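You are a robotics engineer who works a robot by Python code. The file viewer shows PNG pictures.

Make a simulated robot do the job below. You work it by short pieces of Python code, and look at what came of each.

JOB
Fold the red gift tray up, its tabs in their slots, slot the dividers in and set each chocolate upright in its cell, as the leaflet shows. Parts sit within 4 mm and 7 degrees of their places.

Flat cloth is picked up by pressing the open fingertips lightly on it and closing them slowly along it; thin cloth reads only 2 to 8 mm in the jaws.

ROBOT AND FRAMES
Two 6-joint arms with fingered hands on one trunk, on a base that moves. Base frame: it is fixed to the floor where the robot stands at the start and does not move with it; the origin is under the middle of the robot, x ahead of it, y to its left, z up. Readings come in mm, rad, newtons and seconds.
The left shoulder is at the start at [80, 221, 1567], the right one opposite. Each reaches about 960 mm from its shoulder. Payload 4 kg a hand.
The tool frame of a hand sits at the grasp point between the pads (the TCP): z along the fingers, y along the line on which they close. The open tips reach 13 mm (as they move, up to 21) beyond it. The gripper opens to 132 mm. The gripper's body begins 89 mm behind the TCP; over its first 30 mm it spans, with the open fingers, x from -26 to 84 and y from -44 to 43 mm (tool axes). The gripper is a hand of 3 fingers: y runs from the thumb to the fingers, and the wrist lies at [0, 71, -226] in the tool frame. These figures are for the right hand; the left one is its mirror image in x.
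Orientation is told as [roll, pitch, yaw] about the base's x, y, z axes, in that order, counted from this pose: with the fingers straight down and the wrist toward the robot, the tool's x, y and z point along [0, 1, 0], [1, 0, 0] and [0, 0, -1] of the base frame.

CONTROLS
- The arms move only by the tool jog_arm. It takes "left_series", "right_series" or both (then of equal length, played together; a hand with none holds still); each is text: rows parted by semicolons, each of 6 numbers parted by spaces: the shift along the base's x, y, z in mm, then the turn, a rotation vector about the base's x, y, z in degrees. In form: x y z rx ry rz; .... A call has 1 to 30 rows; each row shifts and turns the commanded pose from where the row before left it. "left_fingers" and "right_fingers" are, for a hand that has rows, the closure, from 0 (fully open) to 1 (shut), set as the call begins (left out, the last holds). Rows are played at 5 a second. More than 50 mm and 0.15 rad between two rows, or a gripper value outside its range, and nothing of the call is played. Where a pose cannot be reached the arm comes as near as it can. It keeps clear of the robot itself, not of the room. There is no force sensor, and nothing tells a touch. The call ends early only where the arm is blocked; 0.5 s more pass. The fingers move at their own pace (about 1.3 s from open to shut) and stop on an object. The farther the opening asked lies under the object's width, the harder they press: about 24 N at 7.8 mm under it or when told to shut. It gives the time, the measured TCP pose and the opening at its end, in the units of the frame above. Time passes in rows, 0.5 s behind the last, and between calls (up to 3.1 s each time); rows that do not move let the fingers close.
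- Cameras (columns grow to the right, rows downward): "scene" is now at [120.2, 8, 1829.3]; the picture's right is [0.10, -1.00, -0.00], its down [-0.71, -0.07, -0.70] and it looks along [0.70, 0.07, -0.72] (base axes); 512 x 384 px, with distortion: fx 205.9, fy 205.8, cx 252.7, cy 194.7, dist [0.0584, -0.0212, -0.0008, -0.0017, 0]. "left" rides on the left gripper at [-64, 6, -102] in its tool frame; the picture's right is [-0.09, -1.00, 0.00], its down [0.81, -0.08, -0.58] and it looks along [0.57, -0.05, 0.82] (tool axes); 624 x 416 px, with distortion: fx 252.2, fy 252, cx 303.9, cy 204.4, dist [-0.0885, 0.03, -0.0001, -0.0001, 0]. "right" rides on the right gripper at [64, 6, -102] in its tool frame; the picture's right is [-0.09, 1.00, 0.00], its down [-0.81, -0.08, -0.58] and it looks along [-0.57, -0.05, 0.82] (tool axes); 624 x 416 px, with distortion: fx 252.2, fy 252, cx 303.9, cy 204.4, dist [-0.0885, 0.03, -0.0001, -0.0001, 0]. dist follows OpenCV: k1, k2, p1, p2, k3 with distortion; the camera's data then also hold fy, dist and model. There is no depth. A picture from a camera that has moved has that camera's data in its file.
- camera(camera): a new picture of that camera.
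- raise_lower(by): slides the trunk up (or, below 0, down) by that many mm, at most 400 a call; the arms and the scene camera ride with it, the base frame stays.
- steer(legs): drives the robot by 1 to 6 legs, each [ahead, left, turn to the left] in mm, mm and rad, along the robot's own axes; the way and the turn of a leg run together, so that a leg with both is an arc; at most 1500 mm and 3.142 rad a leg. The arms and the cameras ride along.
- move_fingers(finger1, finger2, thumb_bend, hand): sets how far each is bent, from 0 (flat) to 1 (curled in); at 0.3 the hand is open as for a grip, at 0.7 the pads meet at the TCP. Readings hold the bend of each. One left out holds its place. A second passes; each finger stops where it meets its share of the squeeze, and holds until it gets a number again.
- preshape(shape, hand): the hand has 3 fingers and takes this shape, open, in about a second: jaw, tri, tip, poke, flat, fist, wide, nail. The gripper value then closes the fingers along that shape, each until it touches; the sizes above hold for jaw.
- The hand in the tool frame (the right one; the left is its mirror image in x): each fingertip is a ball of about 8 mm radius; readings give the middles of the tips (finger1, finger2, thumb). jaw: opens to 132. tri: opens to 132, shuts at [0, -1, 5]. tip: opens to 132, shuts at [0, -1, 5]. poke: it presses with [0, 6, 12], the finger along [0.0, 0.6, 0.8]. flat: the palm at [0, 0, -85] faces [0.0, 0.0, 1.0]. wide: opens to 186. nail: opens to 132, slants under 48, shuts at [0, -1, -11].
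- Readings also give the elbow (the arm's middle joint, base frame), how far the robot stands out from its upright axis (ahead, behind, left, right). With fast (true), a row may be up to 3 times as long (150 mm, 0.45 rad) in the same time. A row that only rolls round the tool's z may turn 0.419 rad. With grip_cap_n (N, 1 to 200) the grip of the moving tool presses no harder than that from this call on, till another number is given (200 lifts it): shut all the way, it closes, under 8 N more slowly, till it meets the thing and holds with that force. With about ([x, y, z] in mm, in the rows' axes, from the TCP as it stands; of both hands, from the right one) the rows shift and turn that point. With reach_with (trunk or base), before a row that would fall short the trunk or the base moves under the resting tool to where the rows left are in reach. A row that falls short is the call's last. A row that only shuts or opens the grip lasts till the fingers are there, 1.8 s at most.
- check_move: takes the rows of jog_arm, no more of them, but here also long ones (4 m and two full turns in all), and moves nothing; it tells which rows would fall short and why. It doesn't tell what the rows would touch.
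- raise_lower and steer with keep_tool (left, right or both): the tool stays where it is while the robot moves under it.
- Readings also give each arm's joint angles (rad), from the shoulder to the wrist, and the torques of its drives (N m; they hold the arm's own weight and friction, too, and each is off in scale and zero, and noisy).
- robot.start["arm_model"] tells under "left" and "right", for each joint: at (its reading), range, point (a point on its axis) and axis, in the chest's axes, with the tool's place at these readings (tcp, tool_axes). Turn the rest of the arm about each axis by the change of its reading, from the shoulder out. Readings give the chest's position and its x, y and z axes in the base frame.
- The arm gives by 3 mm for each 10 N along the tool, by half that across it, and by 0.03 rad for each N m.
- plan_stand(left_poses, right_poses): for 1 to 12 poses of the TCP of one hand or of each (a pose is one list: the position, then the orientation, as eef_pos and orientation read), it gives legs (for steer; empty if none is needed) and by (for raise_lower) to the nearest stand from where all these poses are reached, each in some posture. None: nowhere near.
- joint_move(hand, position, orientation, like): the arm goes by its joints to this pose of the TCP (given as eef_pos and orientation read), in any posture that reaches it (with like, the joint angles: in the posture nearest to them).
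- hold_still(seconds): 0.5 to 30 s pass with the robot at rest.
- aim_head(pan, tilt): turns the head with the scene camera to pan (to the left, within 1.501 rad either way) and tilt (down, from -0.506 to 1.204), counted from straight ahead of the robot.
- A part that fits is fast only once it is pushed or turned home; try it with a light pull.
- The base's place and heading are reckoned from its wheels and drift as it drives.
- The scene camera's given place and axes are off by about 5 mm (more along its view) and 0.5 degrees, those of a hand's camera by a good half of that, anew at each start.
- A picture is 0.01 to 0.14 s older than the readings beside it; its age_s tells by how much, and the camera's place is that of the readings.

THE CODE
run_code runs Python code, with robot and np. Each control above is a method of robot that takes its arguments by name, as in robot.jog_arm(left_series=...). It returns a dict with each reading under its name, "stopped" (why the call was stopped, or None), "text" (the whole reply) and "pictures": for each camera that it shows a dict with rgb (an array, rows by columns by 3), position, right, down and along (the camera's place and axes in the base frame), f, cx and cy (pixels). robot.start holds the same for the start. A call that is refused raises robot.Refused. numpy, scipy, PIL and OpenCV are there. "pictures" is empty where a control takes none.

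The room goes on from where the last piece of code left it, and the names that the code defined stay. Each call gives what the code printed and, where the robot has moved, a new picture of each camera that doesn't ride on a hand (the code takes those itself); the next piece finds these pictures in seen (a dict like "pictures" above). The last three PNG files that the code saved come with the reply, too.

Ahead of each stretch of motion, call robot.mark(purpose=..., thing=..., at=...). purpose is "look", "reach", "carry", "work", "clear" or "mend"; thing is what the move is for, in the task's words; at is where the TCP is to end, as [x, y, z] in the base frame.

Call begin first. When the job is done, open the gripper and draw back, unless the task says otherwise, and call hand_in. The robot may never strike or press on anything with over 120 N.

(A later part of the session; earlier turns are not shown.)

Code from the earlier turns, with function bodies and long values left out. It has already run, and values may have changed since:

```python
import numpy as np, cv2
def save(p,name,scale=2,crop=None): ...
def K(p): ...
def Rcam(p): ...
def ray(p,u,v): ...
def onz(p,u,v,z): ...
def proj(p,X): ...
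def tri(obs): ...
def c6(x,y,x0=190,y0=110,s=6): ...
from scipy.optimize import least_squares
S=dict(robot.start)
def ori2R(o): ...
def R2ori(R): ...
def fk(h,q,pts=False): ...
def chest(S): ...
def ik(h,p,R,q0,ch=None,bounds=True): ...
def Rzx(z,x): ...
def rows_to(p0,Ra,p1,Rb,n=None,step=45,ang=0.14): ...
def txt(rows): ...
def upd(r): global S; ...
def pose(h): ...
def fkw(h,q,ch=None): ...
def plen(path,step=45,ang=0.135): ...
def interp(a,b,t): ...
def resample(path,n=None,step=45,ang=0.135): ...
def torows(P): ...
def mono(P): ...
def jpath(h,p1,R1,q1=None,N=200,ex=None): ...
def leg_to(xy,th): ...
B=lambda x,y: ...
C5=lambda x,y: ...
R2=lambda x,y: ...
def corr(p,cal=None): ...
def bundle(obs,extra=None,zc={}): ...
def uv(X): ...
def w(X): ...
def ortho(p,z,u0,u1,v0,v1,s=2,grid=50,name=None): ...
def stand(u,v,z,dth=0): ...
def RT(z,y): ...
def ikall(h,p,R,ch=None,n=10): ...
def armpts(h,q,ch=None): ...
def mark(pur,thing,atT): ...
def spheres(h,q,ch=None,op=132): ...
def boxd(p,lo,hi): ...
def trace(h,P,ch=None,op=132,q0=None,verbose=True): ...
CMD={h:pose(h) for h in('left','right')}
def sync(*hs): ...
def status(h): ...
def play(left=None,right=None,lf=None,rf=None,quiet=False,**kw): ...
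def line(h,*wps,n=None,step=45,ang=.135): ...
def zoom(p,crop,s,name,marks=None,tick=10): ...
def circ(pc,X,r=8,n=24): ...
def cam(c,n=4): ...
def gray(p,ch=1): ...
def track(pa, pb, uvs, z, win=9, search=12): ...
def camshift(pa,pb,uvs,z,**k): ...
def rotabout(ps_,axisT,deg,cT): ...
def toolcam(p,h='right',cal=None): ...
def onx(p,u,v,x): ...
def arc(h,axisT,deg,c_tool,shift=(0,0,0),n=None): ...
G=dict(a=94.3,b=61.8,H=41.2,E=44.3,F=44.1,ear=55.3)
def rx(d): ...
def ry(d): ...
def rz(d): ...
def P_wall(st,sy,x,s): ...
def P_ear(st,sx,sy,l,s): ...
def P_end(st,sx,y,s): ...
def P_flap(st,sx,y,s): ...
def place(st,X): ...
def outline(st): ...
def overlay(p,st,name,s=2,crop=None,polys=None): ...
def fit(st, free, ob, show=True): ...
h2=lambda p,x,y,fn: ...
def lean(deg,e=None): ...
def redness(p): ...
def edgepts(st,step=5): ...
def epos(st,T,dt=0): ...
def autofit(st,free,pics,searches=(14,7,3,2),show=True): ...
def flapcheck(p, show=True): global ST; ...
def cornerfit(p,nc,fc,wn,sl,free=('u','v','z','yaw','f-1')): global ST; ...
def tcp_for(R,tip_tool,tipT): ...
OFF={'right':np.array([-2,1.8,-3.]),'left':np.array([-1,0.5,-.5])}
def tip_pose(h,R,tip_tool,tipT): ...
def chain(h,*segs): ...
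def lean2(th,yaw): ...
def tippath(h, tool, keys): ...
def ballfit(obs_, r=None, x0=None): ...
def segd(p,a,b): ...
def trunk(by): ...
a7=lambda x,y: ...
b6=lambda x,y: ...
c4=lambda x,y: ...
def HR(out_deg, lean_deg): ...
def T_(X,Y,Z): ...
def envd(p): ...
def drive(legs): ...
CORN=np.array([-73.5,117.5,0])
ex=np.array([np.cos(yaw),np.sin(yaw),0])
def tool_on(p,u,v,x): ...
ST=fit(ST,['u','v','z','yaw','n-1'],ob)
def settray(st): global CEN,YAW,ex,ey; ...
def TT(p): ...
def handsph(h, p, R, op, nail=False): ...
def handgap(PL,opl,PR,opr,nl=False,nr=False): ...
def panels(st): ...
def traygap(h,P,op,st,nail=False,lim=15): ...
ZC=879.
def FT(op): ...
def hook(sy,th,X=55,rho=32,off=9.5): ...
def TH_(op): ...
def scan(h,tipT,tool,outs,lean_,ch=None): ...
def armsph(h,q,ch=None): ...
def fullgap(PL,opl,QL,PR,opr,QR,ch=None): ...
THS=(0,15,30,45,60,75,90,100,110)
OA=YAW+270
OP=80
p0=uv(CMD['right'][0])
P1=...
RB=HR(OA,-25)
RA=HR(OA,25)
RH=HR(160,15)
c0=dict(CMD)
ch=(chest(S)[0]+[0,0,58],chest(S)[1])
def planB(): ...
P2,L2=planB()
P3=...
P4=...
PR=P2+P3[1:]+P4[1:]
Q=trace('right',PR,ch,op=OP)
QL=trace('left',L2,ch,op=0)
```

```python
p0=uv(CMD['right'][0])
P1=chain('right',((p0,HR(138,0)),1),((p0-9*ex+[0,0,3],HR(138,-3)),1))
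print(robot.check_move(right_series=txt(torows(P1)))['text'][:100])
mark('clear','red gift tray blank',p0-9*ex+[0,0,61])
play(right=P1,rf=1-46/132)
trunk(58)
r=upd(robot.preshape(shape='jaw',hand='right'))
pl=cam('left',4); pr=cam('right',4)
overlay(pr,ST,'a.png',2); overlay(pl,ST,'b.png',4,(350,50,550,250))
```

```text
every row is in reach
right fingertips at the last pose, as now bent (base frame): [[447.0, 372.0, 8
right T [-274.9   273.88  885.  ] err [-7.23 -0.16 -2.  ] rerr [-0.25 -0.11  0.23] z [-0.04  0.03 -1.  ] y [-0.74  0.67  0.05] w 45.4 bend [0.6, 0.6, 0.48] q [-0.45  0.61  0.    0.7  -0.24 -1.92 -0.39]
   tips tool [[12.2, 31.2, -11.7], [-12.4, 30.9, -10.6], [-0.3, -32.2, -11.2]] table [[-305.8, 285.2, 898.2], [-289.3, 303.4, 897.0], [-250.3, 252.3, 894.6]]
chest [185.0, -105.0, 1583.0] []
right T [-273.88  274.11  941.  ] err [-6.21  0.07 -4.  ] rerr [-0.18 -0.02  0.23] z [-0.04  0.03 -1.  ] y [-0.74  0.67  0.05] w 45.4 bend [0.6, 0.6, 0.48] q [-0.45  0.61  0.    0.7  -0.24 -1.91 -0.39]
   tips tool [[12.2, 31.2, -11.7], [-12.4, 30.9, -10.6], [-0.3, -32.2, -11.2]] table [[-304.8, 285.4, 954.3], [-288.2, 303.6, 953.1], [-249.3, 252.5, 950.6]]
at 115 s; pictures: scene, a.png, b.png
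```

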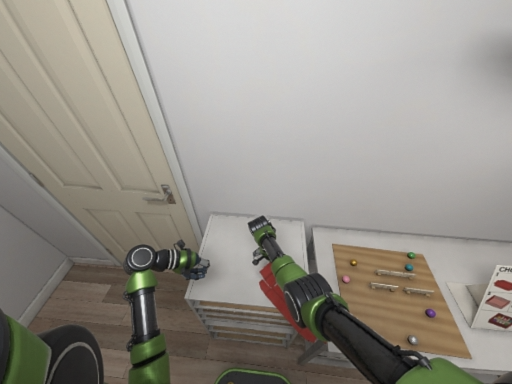

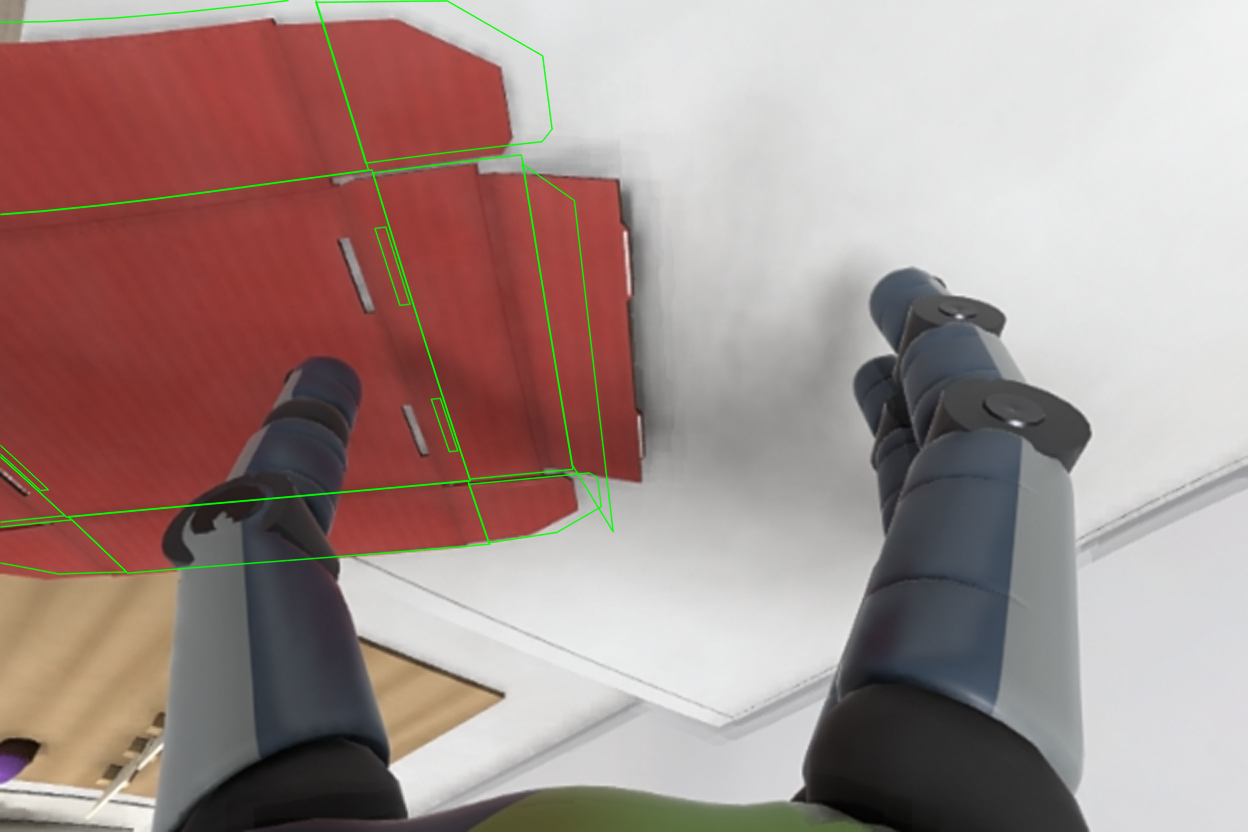

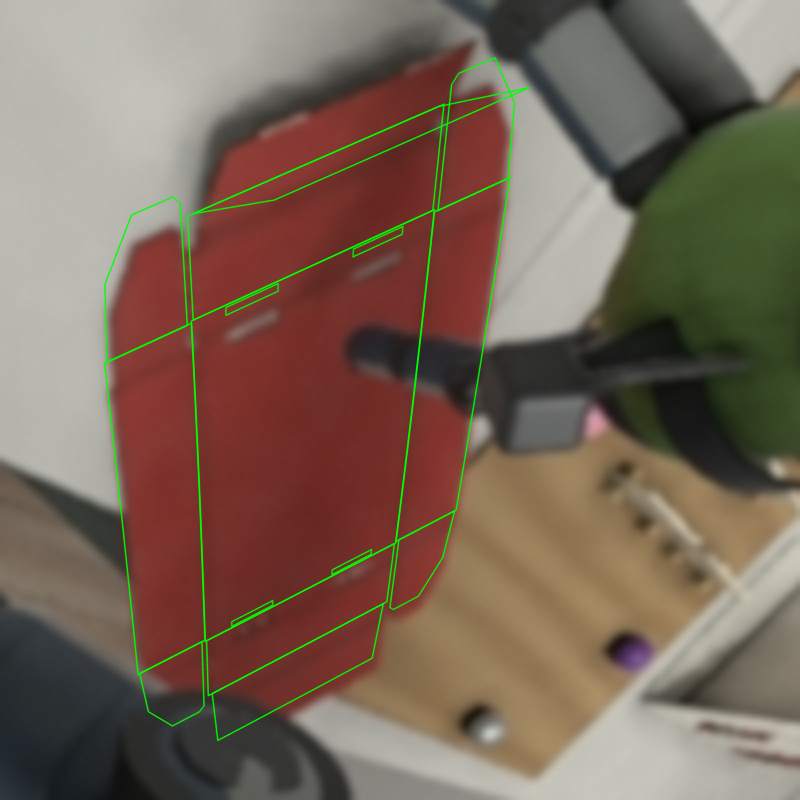

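```python
def c4(p,x0,y0,s): return lambda x,y,fn:(p,x0+(x+.5)/s-.5,y0+(y+.5)/s-.5,fn)
L=c4(pl,350,50,4)
ob=[h2(pr,344,238,lambda s:[-91.5,-45.1,0]),h2(pr,369,312,lambda s:[-91.5,-19.2,0]),h2(pr,407,405,lambda s:[-91.5,19.2,0]),h2(pr,424,455,lambda s:[-91.5,45.1,0]),
h2(pr,501,68,lambda s:P_ear(s,-1,-1,55.3,23)),h2(pr,512,138,lambda s:P_ear(s,-1,-1,55.3,5)),h2(pr,478,164,lambda s:P_end(s,-1,-60.9,G['E'])),h2(pr,274,19,lambda s:P_wall(s,-1,-93.2,G['H'])),
h2(pr,620,180,lambda s:P_flap(s,-1,-55.2,G['F'])),h2(pr,641,482,lambda s:P_flap(s,-1,55.2,G['F'])),h2(pr,577,511,lambda s:P_ear(s,-1,1,55.3,23)),h2(pr,27,493,lambda s:[91.5,45.1,0]),
L(226,337,lambda s:[-91.5,-45.1,0]),L(279,314,lambda s:[-91.5,-19.2,0]),L(401,257,lambda s:[-91.5,45.1,0]),L(477,39,lambda s:P_flap(s,-1,55.2,G['F'])),L(224,152,lambda s:P_flap(s,-1,-55.2,G['F']))]
ST=fit({**ST,'f-1':25},['u','v','z','yaw','f-1'],ob); settray(ST); print('corner in tray',TT(CORN+[0,0,ZC]))
overlay(pr,ST,'a.png',2)
```

```text
{'u': -137.6, 'v': 179.0, 'z': 878.6, 'yaw': -41.9, 'f-1': 24.5} res [0.9 1.9 0.9 1.3 2.3 1.9 1.2 2.4 1.  0.3 1.8 0.8 0.9 1.1 1.1 0.6 2.1]
corner in tray [88.75 -2.99  0.45]
at 115 s; pictures: a.png
```

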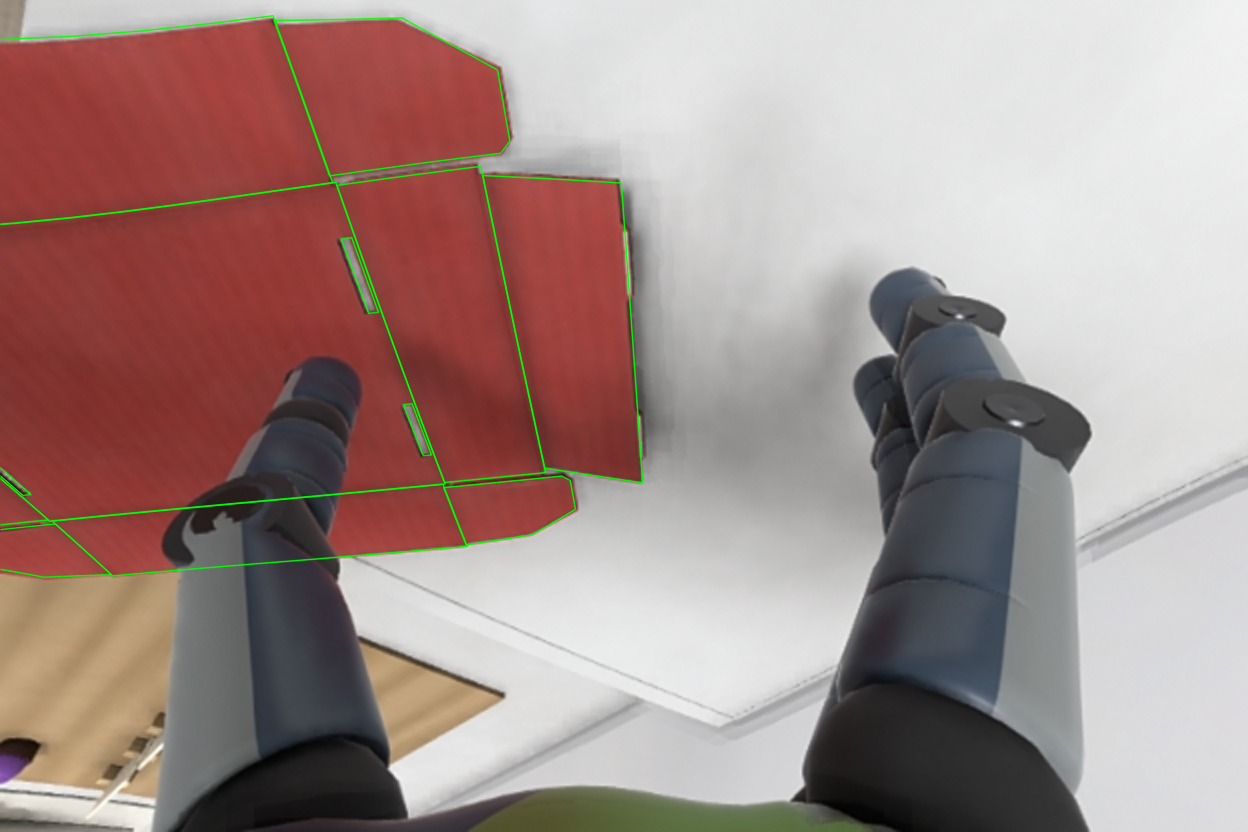

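```python
ST['z']=879.5; ZC=878.; settray(ST); OA=YAW+270; RB=HR(OA,-25); RA=HR(OA,25); RH=HR(146,12); XH=48
P2=tippath('right',TH_(OP),[(HR(150,-8),T_(-85,0,55),3),(HR(190,-20),T_(0,65,55),7),(RB,T_(XH,120,32),6)])
L2=tippath('left',FT(0),[(HR(196,20),T_(-195,-215,190),4),(HR(172,16),T_(-130,-110,135),6),(RH,T_(-52,-15,60),6),(RH,T_(-42,0,24),2),(RH,T_(-42,0,11),1),(RH,T_(-42,0,5.5),2)])
Q=trace('right',P2,op=OP); QL=trace('left',L2,op=0)
print(fullgap(L2,0,QL,P2,OP,Q),traygap('right',P2,132,ST),traygap('left',L2,0,ST))
for t in (120,135,150): print(t,traygap('left',L2[-1:],0,{**ST,'w+1':t,'w-1':t}))
c=robot.check_move(right_series=txt(torows(P2+[P2[-1]]*5)),left_series=txt(torows(L2))); print(c['text'][:300])
```

```text
right ikerr 0.0 maxdq 0.15 q6 -1.93 -1.34 q7 -2.49 -0.4 {'leaflet': (538, 'cam', 16), 'table': (80, 'finger', 16), 'cab': (41, 'finger', 13), 'wall': (223, 'fore', 0), 'div': (223, 'finger', 16)}
left ikerr 0.0 maxdq 0.18 q6 -1.75 -1.34 q7 1.08 1.9 {'leaflet': (719, 'cam', 18), 'table': (164, 'finger', 21), 'cab': (0, 'finger', 21), 'wall': (268, 'fore', 18), 'div': (369, 'finger', 21)}
(39.5, 'thumb prox', 'f tip', 18) {} {'base': (-2.5, 'f tip', 21), 'cab': (-1.0, 'f tip', 21)}
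120 {'base': (-2.5, 'f tip', 0), 'w-1': (12.0, 'f prox', 0), 'cab': (-1.0, 'f tip', 0)}
135 {'base': (-2.5, 'f tip', 0), 'w-1': (6.1, 'f mid', 0), 'e-1-1': (11.1, 'f prox', 0), 'cab': (-1.0, 'f tip', 0)}
150 {'base': (-2.5, 'f tip', 0), 'w-1': (1.3, 'f mid', 0), 'e-1-1': (13.1, 'f prox', 0), 'w+1': (8.3, 'f mid', 0), 'cab': (-1.0, 'f tip', 0)}
every row is in reach
left fingertips at the last pose, as now bent (base frame): [[530.0, 265.0, 885.0], [509.0, 254.0, 885.0], [523.0, 253.0, 889.0]]
right fingertips at the last pose, as now bent (base frame): [[562.0, 167.0, 961.0], [553.0, 190.0, 961.0], [682.0, 222.0, 900.0]]
at 115 s; pictures: scene
```

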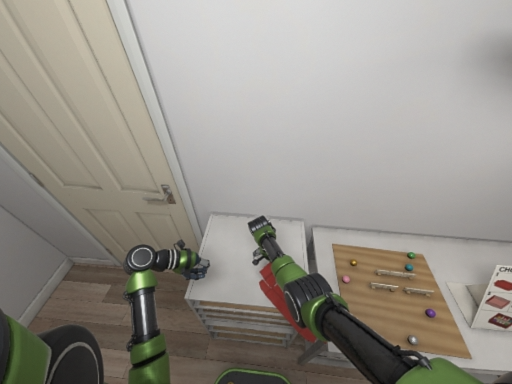

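```python
mark('reach','long wall of the gift tray',uv(P2[-1][0]))
play(left=L2,right=P2,rf=1-OP/132,lf=1,grip_cap_n=200)
pl=cam('left',4); pr=cam('right',4)
overlay(pr,ST,'a.png',2); overlay(pl,ST,'b.png',2)
for h in ('left','right'): print(h,[TT(uv(pose(h)[0]+pose(h)[1]@np.array(t))).round(1) for t in S[h+'_fingertips']])
```

```text
left T [-166.11  205.74  892.9 ] err [ 0.27  2.9  -0.03] rerr [-0.08 -0.12 -0.04] z [ 0.17 -0.12 -0.98] y [-0.81  0.55 -0.21] w 0.0 bend [0.73, 0.73, 0.73] q [-0.49  0.6   0.    0.47  0.93 -1.35  1.11]
   tips tool [[-12.5, 1.0, 3.4], [12.7, 2.4, 3.5], [0.3, 0.9, 1.2]] table [[-159.3, 216.2, 889.4], [-174.5, 196.1, 889.0], [-166.8, 205.8, 891.5]]
right T [-51.14 204.11 933.4 ] err [-7.18 -1.83 -3.47] rerr [ 0.13 -0.05  0.15] z [-0.28 -0.31 -0.91] y [-0.6  -0.68  0.42] w 81.1 bend [0.46, 0.46, 0.45] q [ 0.09  0.12  0.    1.43 -0.16 -1.34 -2.47]
   tips tool [[12.5, 48.1, 5.1], [-11.5, 47.9, 6.2], [0.4, -48.8, 4.0]] table [[-72.3, 161.6, 949.0], [-90.4, 177.4, 947.9], [-22.5, 235.6, 909.2]]
left [array([-41.1,  13.3,   9.9]), array([-39. , -11.9,   9.5]), array([-39.7,   0.5,  12. ])]
right [array([60.2, 30.7, 69.5]), array([36.2, 30.3, 68.4]), array([ 47.9, 119. ,  29.7])]
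at 120 s; pictures: scene, a.png, b.png
```

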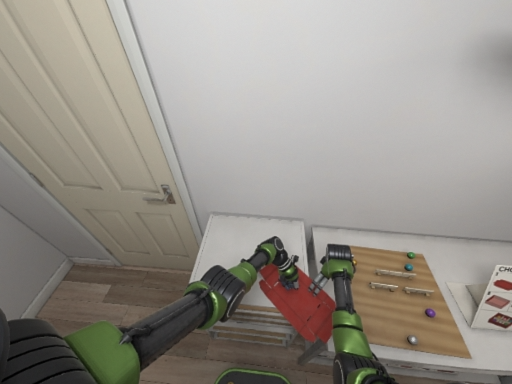

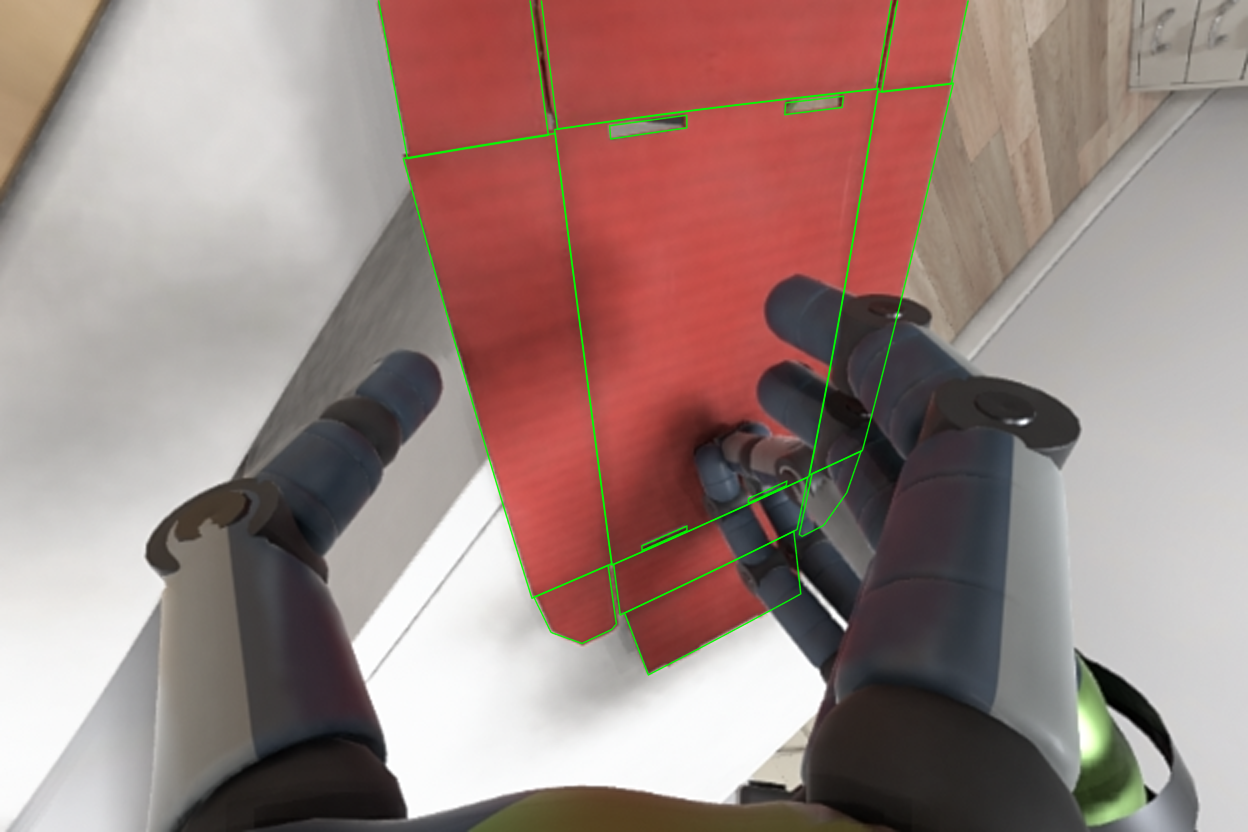

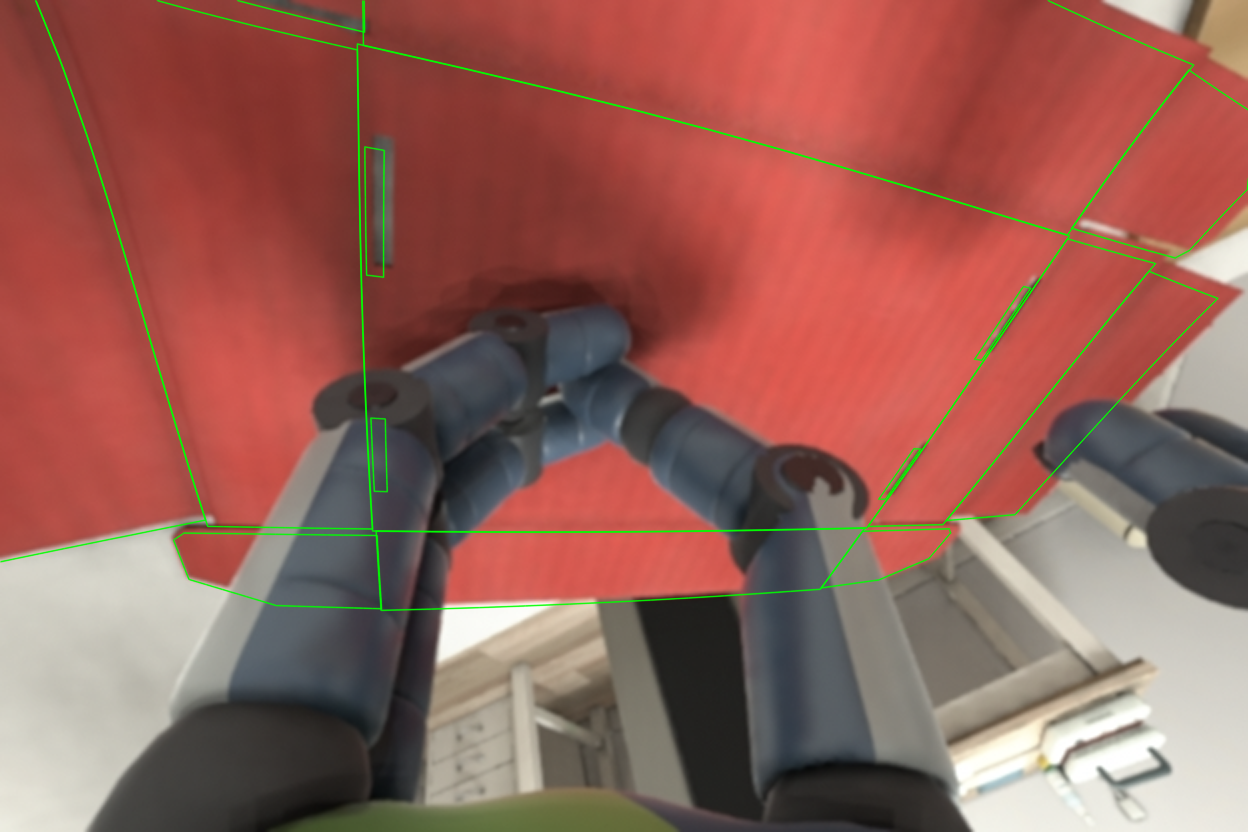

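```python
OFF['right']=np.array([-7,-1.8,-3.5]); TB=np.array([0,-48.8,4.])
def hook(sy,th,X=None,rho=31,off=9.5):
    t=np.radians(th); return T_(XH if X is None else X,sy*(G['b']+rho*np.cos(t)+off*np.sin(t)),rho*np.sin(t)-off*np.cos(t))
P3=tippath('right',TB,[(RB,T_(XH,120,-12),2),(RB,T_(XH,112,-19),1),(RB,T_(XH,100,-19),1),(RB,T_(XH,96,-9),1)]+[(RB,hook(1,t),1) for t in (15,30,45,60,75,90,102,112,112)])
L3=line('left',uv(CMD['left'][0])+[0,0,-2],n=1)
print(traygap('right',P3[:5],OP,ST))
mark('work','long wall of the gift tray',uv(P3[-1][0]))
play(left=L3,right=P3)
pr1=cam('right',4); pl1=cam('left',4)
overlay(pr1,{**ST,'w+1':112},'a.png',2); overlay(pl1,{**ST,'w+1':112},'b.png',2)
def tips(h): print(h,[TT(uv(pose(h)[0]+pose(h)[1]@np.array(t))).round(1).tolist() for t in S[h+'_fingertips']])
tips('left');tips('right')
```

```text
{'w+1': (-0.8, 'thumb tip', 4), 'base': (12.5, 'f tip', 3), 'cab': (13.9, 'f tip', 3)}
left T [-165.47  206.67  892.7 ] err [0.9  3.82 1.77] rerr [-0.15 -0.22 -0.04] z [ 0.18 -0.12 -0.98] y [-0.81  0.55 -0.21] w 0.0 bend [0.73, 0.73, 0.73] q [-0.49  0.63  0.    0.42  0.94 -1.34  1.09]
   tips tool [[-12.5, 1.0, 3.4], [12.7, 2.4, 3.5], [-0.6, 0.5, 0.1]] table [[-158.7, 217.2, 889.2], [-173.9, 197.0, 888.8], [-165.5, 207.4, 892.5]]
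right T [-89.86 161.53 938.5 ] err [-6.    0.55 -1.05] rerr [ 0.33 -0.09  0.1 ] z [-0.28 -0.31 -0.91] y [-0.6  -0.68  0.42] w 80.3 bend [0.46, 0.46, 0.46] q [-0.01 -0.01  0.    1.59 -0.18 -1.38 -2.38]
   tips tool [[12.5, 48.1, 5.1], [-11.5, 47.9, 6.2], [-0.6, -50.0, 4.0]] table [[-111.0, 119.0, 953.9], [-129.1, 134.8, 952.9], [-61.2, 194.6, 914.0]]
left [[-41.2, 14.4, 9.7], [-39.1, -10.8, 9.3], [-39.8, 2.5, 13.0]]
right [[59.8, -26.9, 74.4], [35.8, -27.3, 73.4], [46.4, 62.6, 34.5]]
at 123 s; pictures: scene, a.png, b.png
```

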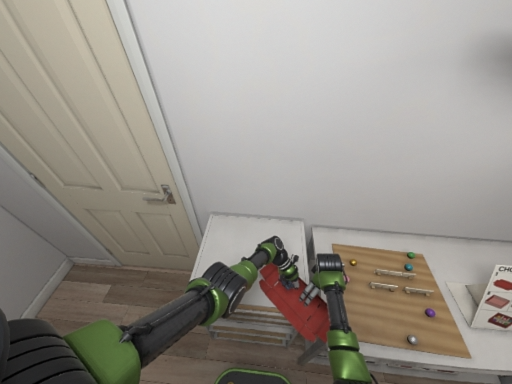

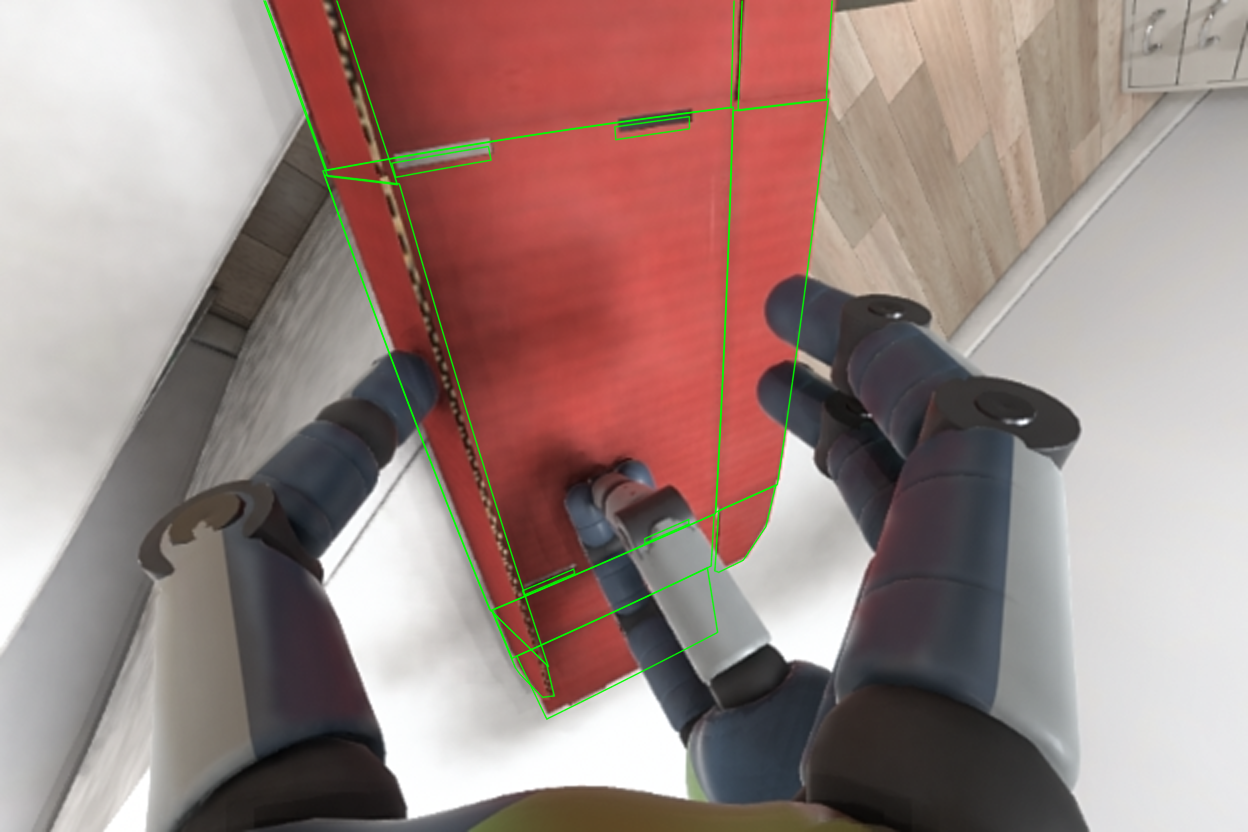

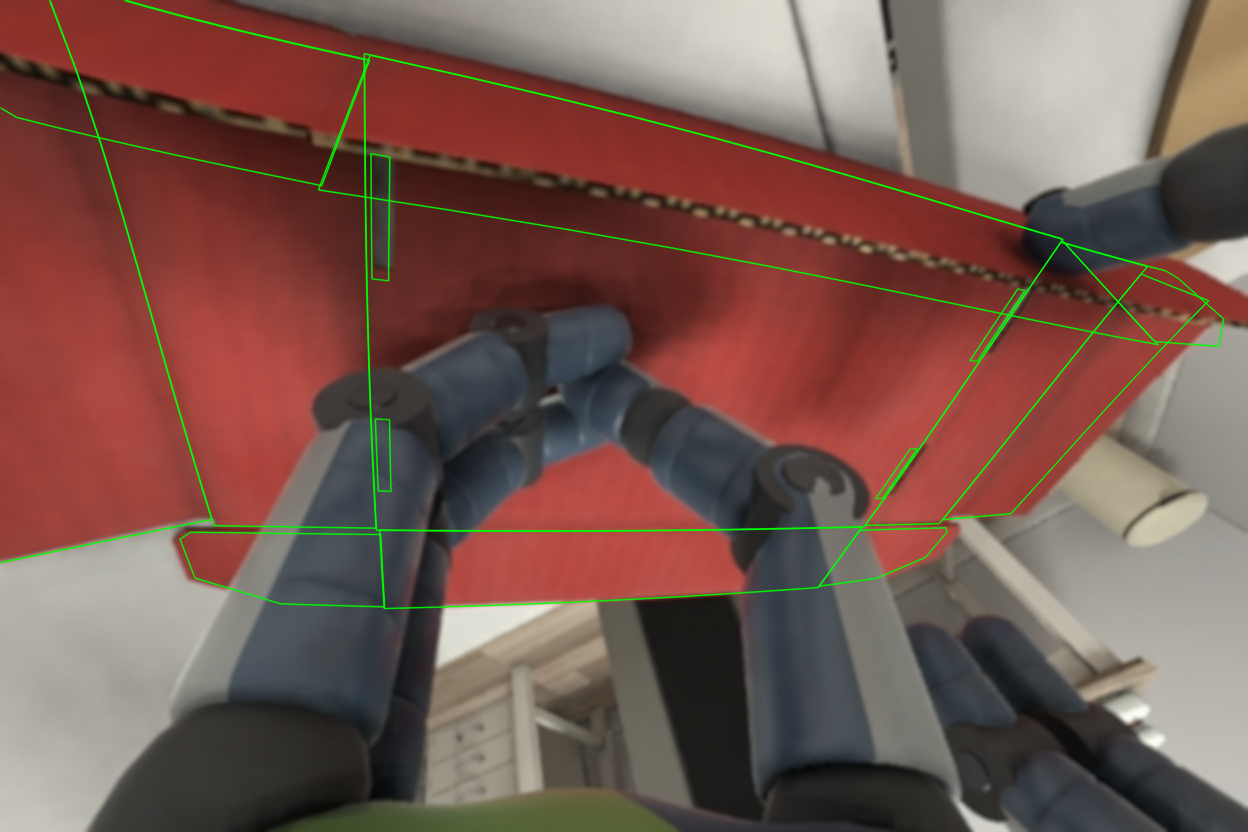

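```python
P=tippath('right',TB,[(RB,hook(1,t),1) for t in (95,78,62)])
play(right=P)
pr2=cam('right',4); pl2=cam('left',4)
overlay(pr2,{**ST,'w+1':80},'a.png',2); overlay(pl2,{**ST,'w+1':80},'b.png',2); tips('right')
```

```text
right T [-73.94 179.03 929.3 ] err [-7.27 -1.13 -0.86] rerr [0.2  0.03 0.05] z [-0.28 -0.31 -0.91] y [-0.6  -0.68  0.42] w 79.0 bend [0.46, 0.46, 0.47] q [ 0.04  0.04  0.    1.5  -0.17 -1.34 -2.42]
   tips tool [[12.5, 48.1, 5.1], [-11.5, 47.9, 6.2], [0.3, -47.2, 4.3]] table [[-95.1, 136.5, 944.9], [-113.2, 152.3, 943.8], [-46.4, 209.4, 905.6]]
right [[59.9, -3.2, 65.4], [35.9, -3.5, 64.3], [47.6, 83.5, 26.1]]
at 125 s; pictures: scene, a.png, b.png
```

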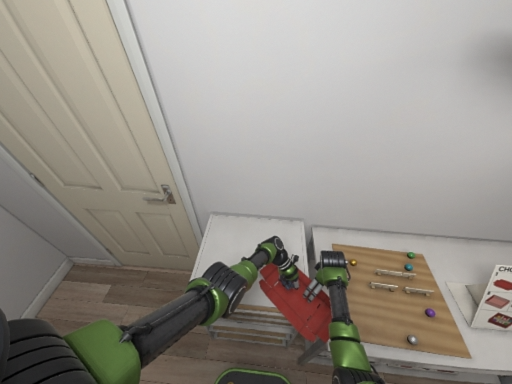

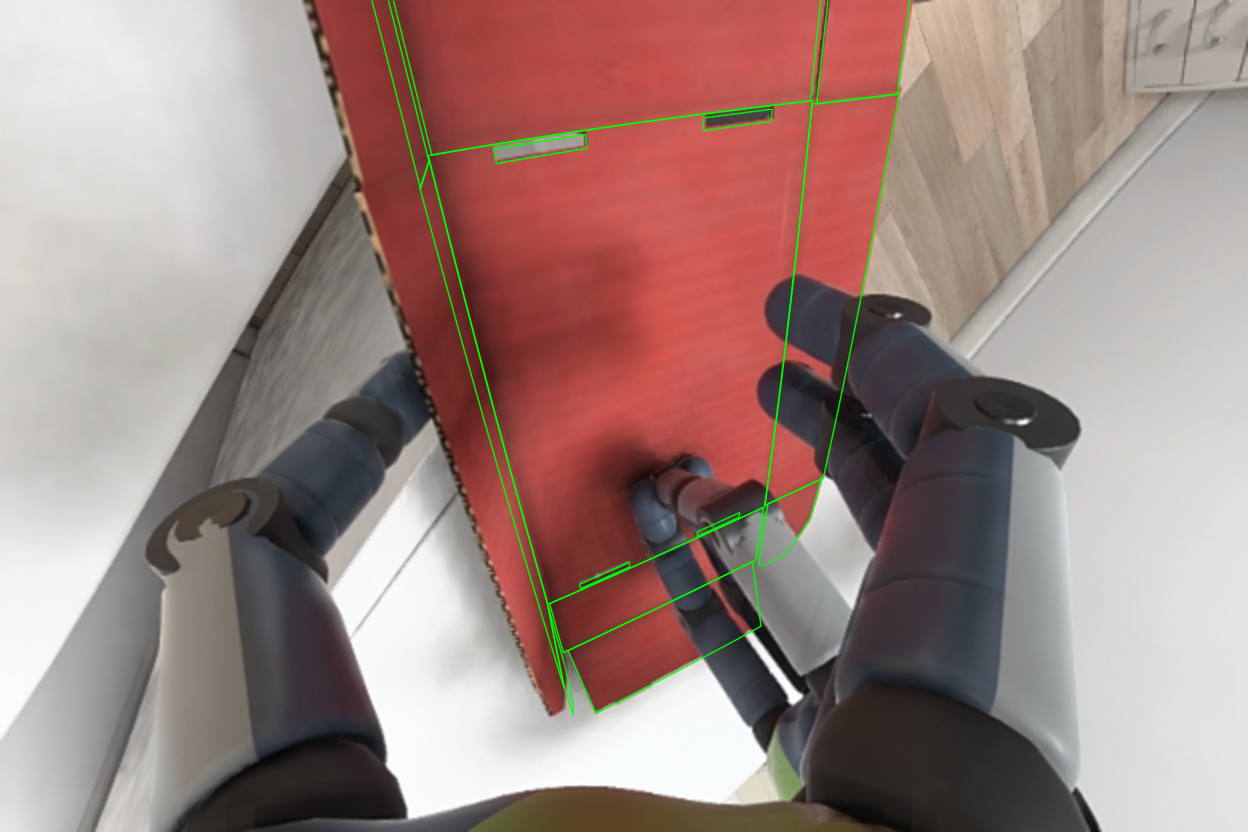

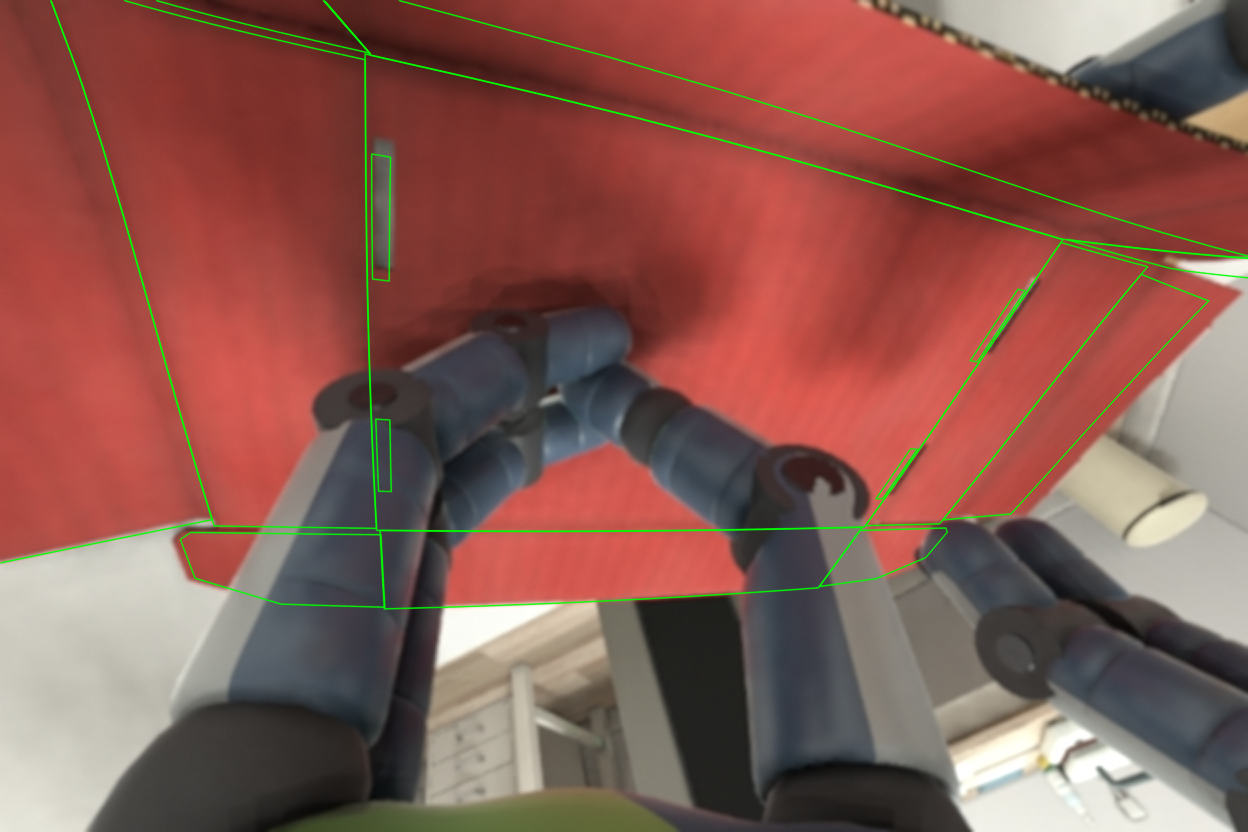

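```python
def edgefit(p,pts,fn,st,key,x0,s=2):
    # pts: zoomed pixels on a model edge fn(st,t), t in 0..1
    def f(x):
        s_={**st,key:x[0]}; q=proj(corr(p),w(place(s_,[fn(s_,t) for t in np.linspace(0,1,200)])))
        return [np.hypot(*(q-[u/s-.25,v/s-.25]).T).min() for u,v in pts]
    r=least_squares(f,[x0],diff_step=1e-2); return round(float(r.x[0]),1),np.round(r.fun,1)
top=lambda s,t:P_wall(s,1,-125+250*t,G['H'])
print(edgefit(pr1,[(331,5),(385,175),(449,395),(516,595)],top,ST,'w+1',105))
print(edgefit(pr2,[(311,5),(357,190),(440,440),(524,660)],top,ST,'w+1',65))
print(edgefit(pl2,[(868,5),(1070,84),(1240,140)],top,ST,'w+1',65),edgefit(pl1,[(320,138),(700,210),(1020,282)],top,ST,'w+1',105))
print(robot.start['text'][:3000])
```

```text
(108.3, array([0.6, 1.6, 1.3, 0.4]))
(66.0, array([4.4, 2.7, 3. , 1.2]))
(54.8, array([3.5, 0.2, 4.5])) (101.9, array([1.5, 0.8, 1.3]))
clock: 0.0
left_eef_pos: [627.5, 267.6, 965.0]
left_orientation: [-0.001, 0.001, -0.001]
left_grip_width: 132.2
left_shape: jaw
left_bend: [0.3, 0.3, 0.3]
left_fingertips: [[-12.0, 74.3, 5.2], [11.7, 73.5, 4.5], [0.4, -75.1, 4.4]]
left_joint angles: [0.077, 0.888, 0.0, 0.288, -0.051, -1.869, -0.073]
left_joint torques: [0.31, 30.9, -0.68, 5.2, -0.08, -0.38, -0.06]
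left_elbow: [391.6, 244.4, 1363.4]
right_eef_pos: [630.5, -256.9, 986.2]
right_orientation: [0.003, 0.001, -0.001]
right_grip_width: 132.0
right_shape: jaw
right_bend: [0.3, 0.3, 0.3]
right_fingertips: [[11.7, 74.2, 4.9], [-12.1, 73.7, 4.4], [0.5, -74.5, 3.9]]
right_joint angles: [0.059, 0.798, 0.0, 0.534, -0.042, -2.026, -0.065]
right_joint torques: [-0.43, 20.85, -0.93, 3.9, -0.36, -0.38, -0.12]
right_elbow: [374.6, -235.2, 1334.4]
trunk travel left (down, up): [-819.0, 21.0]
robot x, y, heading: [-2.9, 0.9, 0.001]
stands out: [758.0, 290.0, 309.0, 299.0]
chest position: [6.4, 0.5, 1566.9]
chest axes: [[1.0, 0.0, -0.0039], [0.0, 1.0, 0.0], [0.0039, 0.0, 1.0]]
head pan, tilt: [0.094, 0.792]
at 125 s; pictures: none, as the robot has not moved
```

```python
OFF['right']=np.array([-6.5,-.5,-1.5]); ST['z']=880.; settray(ST)
P=tippath('right',TB,[(RB,hook(1,t,rho=30),1) for t in (82,102,120,136,150,150,150,150,150,150,150,150)])
print(handgap([CMD['left']],0,P,OP),traygap('left',[CMD['left']],0,{**ST,'w+1':152}))
play(right=P); tips('right')
pr3=cam('right',2)
P=tippath('right',TB,[(RB,hook(1,t,rho=30),1) for t in (130,105,82,62)])
play(right=P); tips('right')
pr4=cam('right',4); pl4=cam('left',4)
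overlay(pr3,{**ST,'w+1':150},'a.png',2); overlay(pr4,{**ST,'w+1':80},'b.png',2)
```

```text
(29.3, 'thumb prox', 'f tip', 0) {'base': (-5.0, 'f tip', 0), 'w+1': (7.5, 'f mid', 0), 'cab': (-3.0, 'f tip', 0)}
right T [-102.16  146.16  928.4 ] err [-5.49  0.19 -0.58] rerr [ 0.96 -0.58 -0.03] z [-0.27 -0.3  -0.91] y [-0.61 -0.68  0.41] w 80.6 bend [0.46, 0.46, 0.46] q [-0.04 -0.05  0.    1.61 -0.2  -1.36 -2.33]
   tips tool [[12.5, 48.1, 5.1], [-11.5, 47.9, 6.2], [0.4, -49.1, 4.2]] table [[-123.6, 103.5, 943.2], [-141.6, 119.3, 942.2], [-73.1, 178.1, 904.7]]
right [[60.8, -46.8, 63.2], [36.8, -47.1, 62.2], [48.6, 42.4, 24.7]]
right T [-76.24 178.22 926.2 ] err [-8.75 -0.29 -1.58] rerr [0.2  0.1  0.02] z [-0.28 -0.31 -0.91] y [-0.6  -0.68  0.42] w 79.7 bend [0.46, 0.46, 0.46] q [ 0.04  0.04  0.    1.51 -0.17 -1.34 -2.42]
   tips tool [[12.5, 48.1, 5.1], [-11.5, 47.9, 6.2], [-0.2, -48.5, 4.5]] table [[-97.4, 135.7, 941.8], [-115.5, 151.6, 940.8], [-48.4, 209.8, 901.7]]
right [[58.8, -5.4, 61.8], [34.8, -5.7, 60.8], [45.9, 82.5, 21.7]]
at 129 s; pictures: scene, a.png, b.png
```

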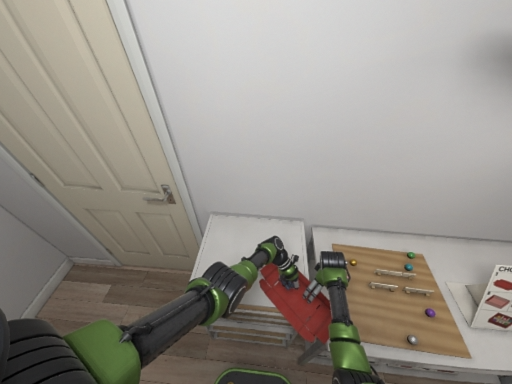

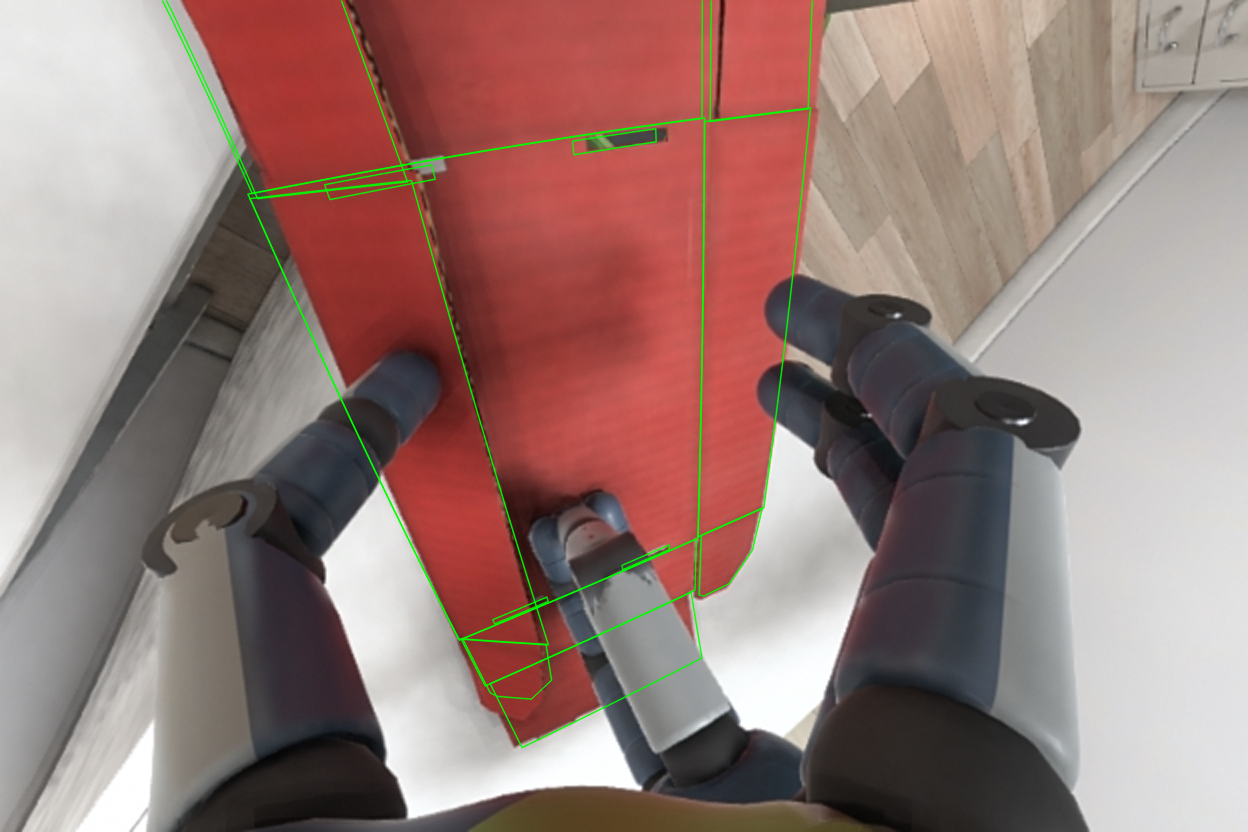

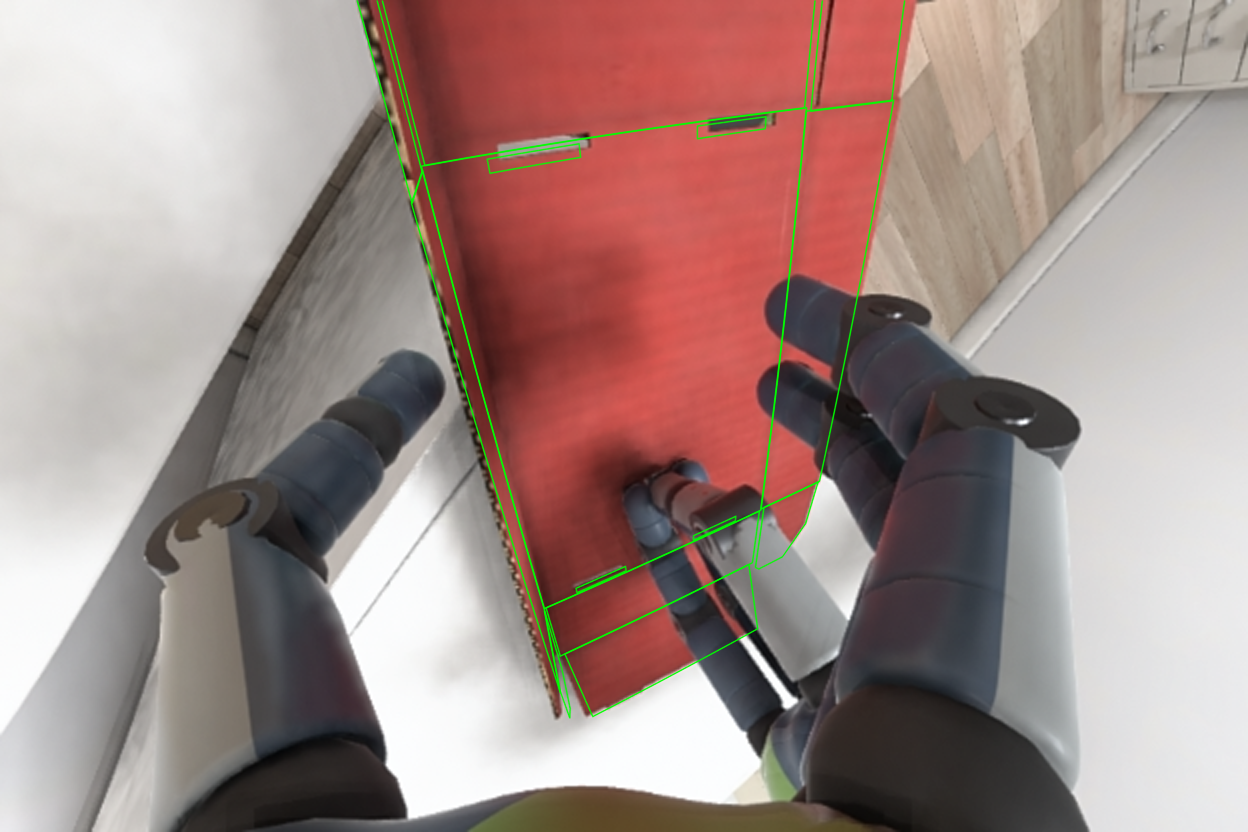

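```python
ob=[h2(pr4,497,151,lambda s:[91.5,45.1,0]),h2(pr4,589,139,lambda s:[91.5,19.2,0]),h2(pr4,708,127,lambda s:[91.5,-19.2,0]),h2(pr4,774,119,lambda s:[91.5,-45.1,0]),h2(pr4,900,97,lambda s:P_wall(s,-1,93.2,G['H'])),
h2(pr4,576,587,lambda s:[-91.5,45.1,0]),h2(pr4,625,567,lambda s:[-91.5,19.2,0]),h2(pr4,587,715,lambda s:P_flap(s,-1,55.2,G['F'])),h2(pr4,411,188,lambda s:P_wall(s,1,93.2,G['H'])),h2(pr4,556,718,lambda s:P_ear(s,-1,1,55.3,23))]
s4=fit({**ST,'w+1':75},['u','v','z','yaw','w+1'],ob)
ob=[h2(pr3,445,164,lambda s:[91.5,19.2,0]),h2(pr3,587,145,lambda s:[91.5,-19.2,0]),h2(pr3,667,134,lambda s:[91.5,-45.1,0]),h2(pr3,818,110,lambda s:P_wall(s,-1,93.2,G['H'])),h2(pr3,514,746,lambda s:P_flap(s,-1,55.2,G['F'])),h2(pr3,700,600,lambda s:P_ear(s,-1,-1,55.3,5))]
s3=fit({**s4,'w+1':145},['u','v','yaw'],ob)
print(edgefit(pr3,[(354,5),(418,180),(472,375),(520,560)],top,s3,'w+1',140))
overlay(pr4,s4,'a.png',2); zoom(pr3,(200,240,330,390),6,'b.png')
```

```text
{'u': -136.9, 'v': 177.2, 'z': 881.4, 'yaw': -43.1, 'w+1': 76.7} res [1.1 0.7 0.7 0.4 1.9 1.7 0.8 1.7 1.9 4.9]
{'u': -137.7, 'v': 177.5, 'yaw': -43.2} res [0.2 1.1 0.2 1.3 2.3 0.4]
(141.6, array([6.9, 2.9, 4.6, 3.2]))
at 129 s; pictures: a.png, b.png
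```

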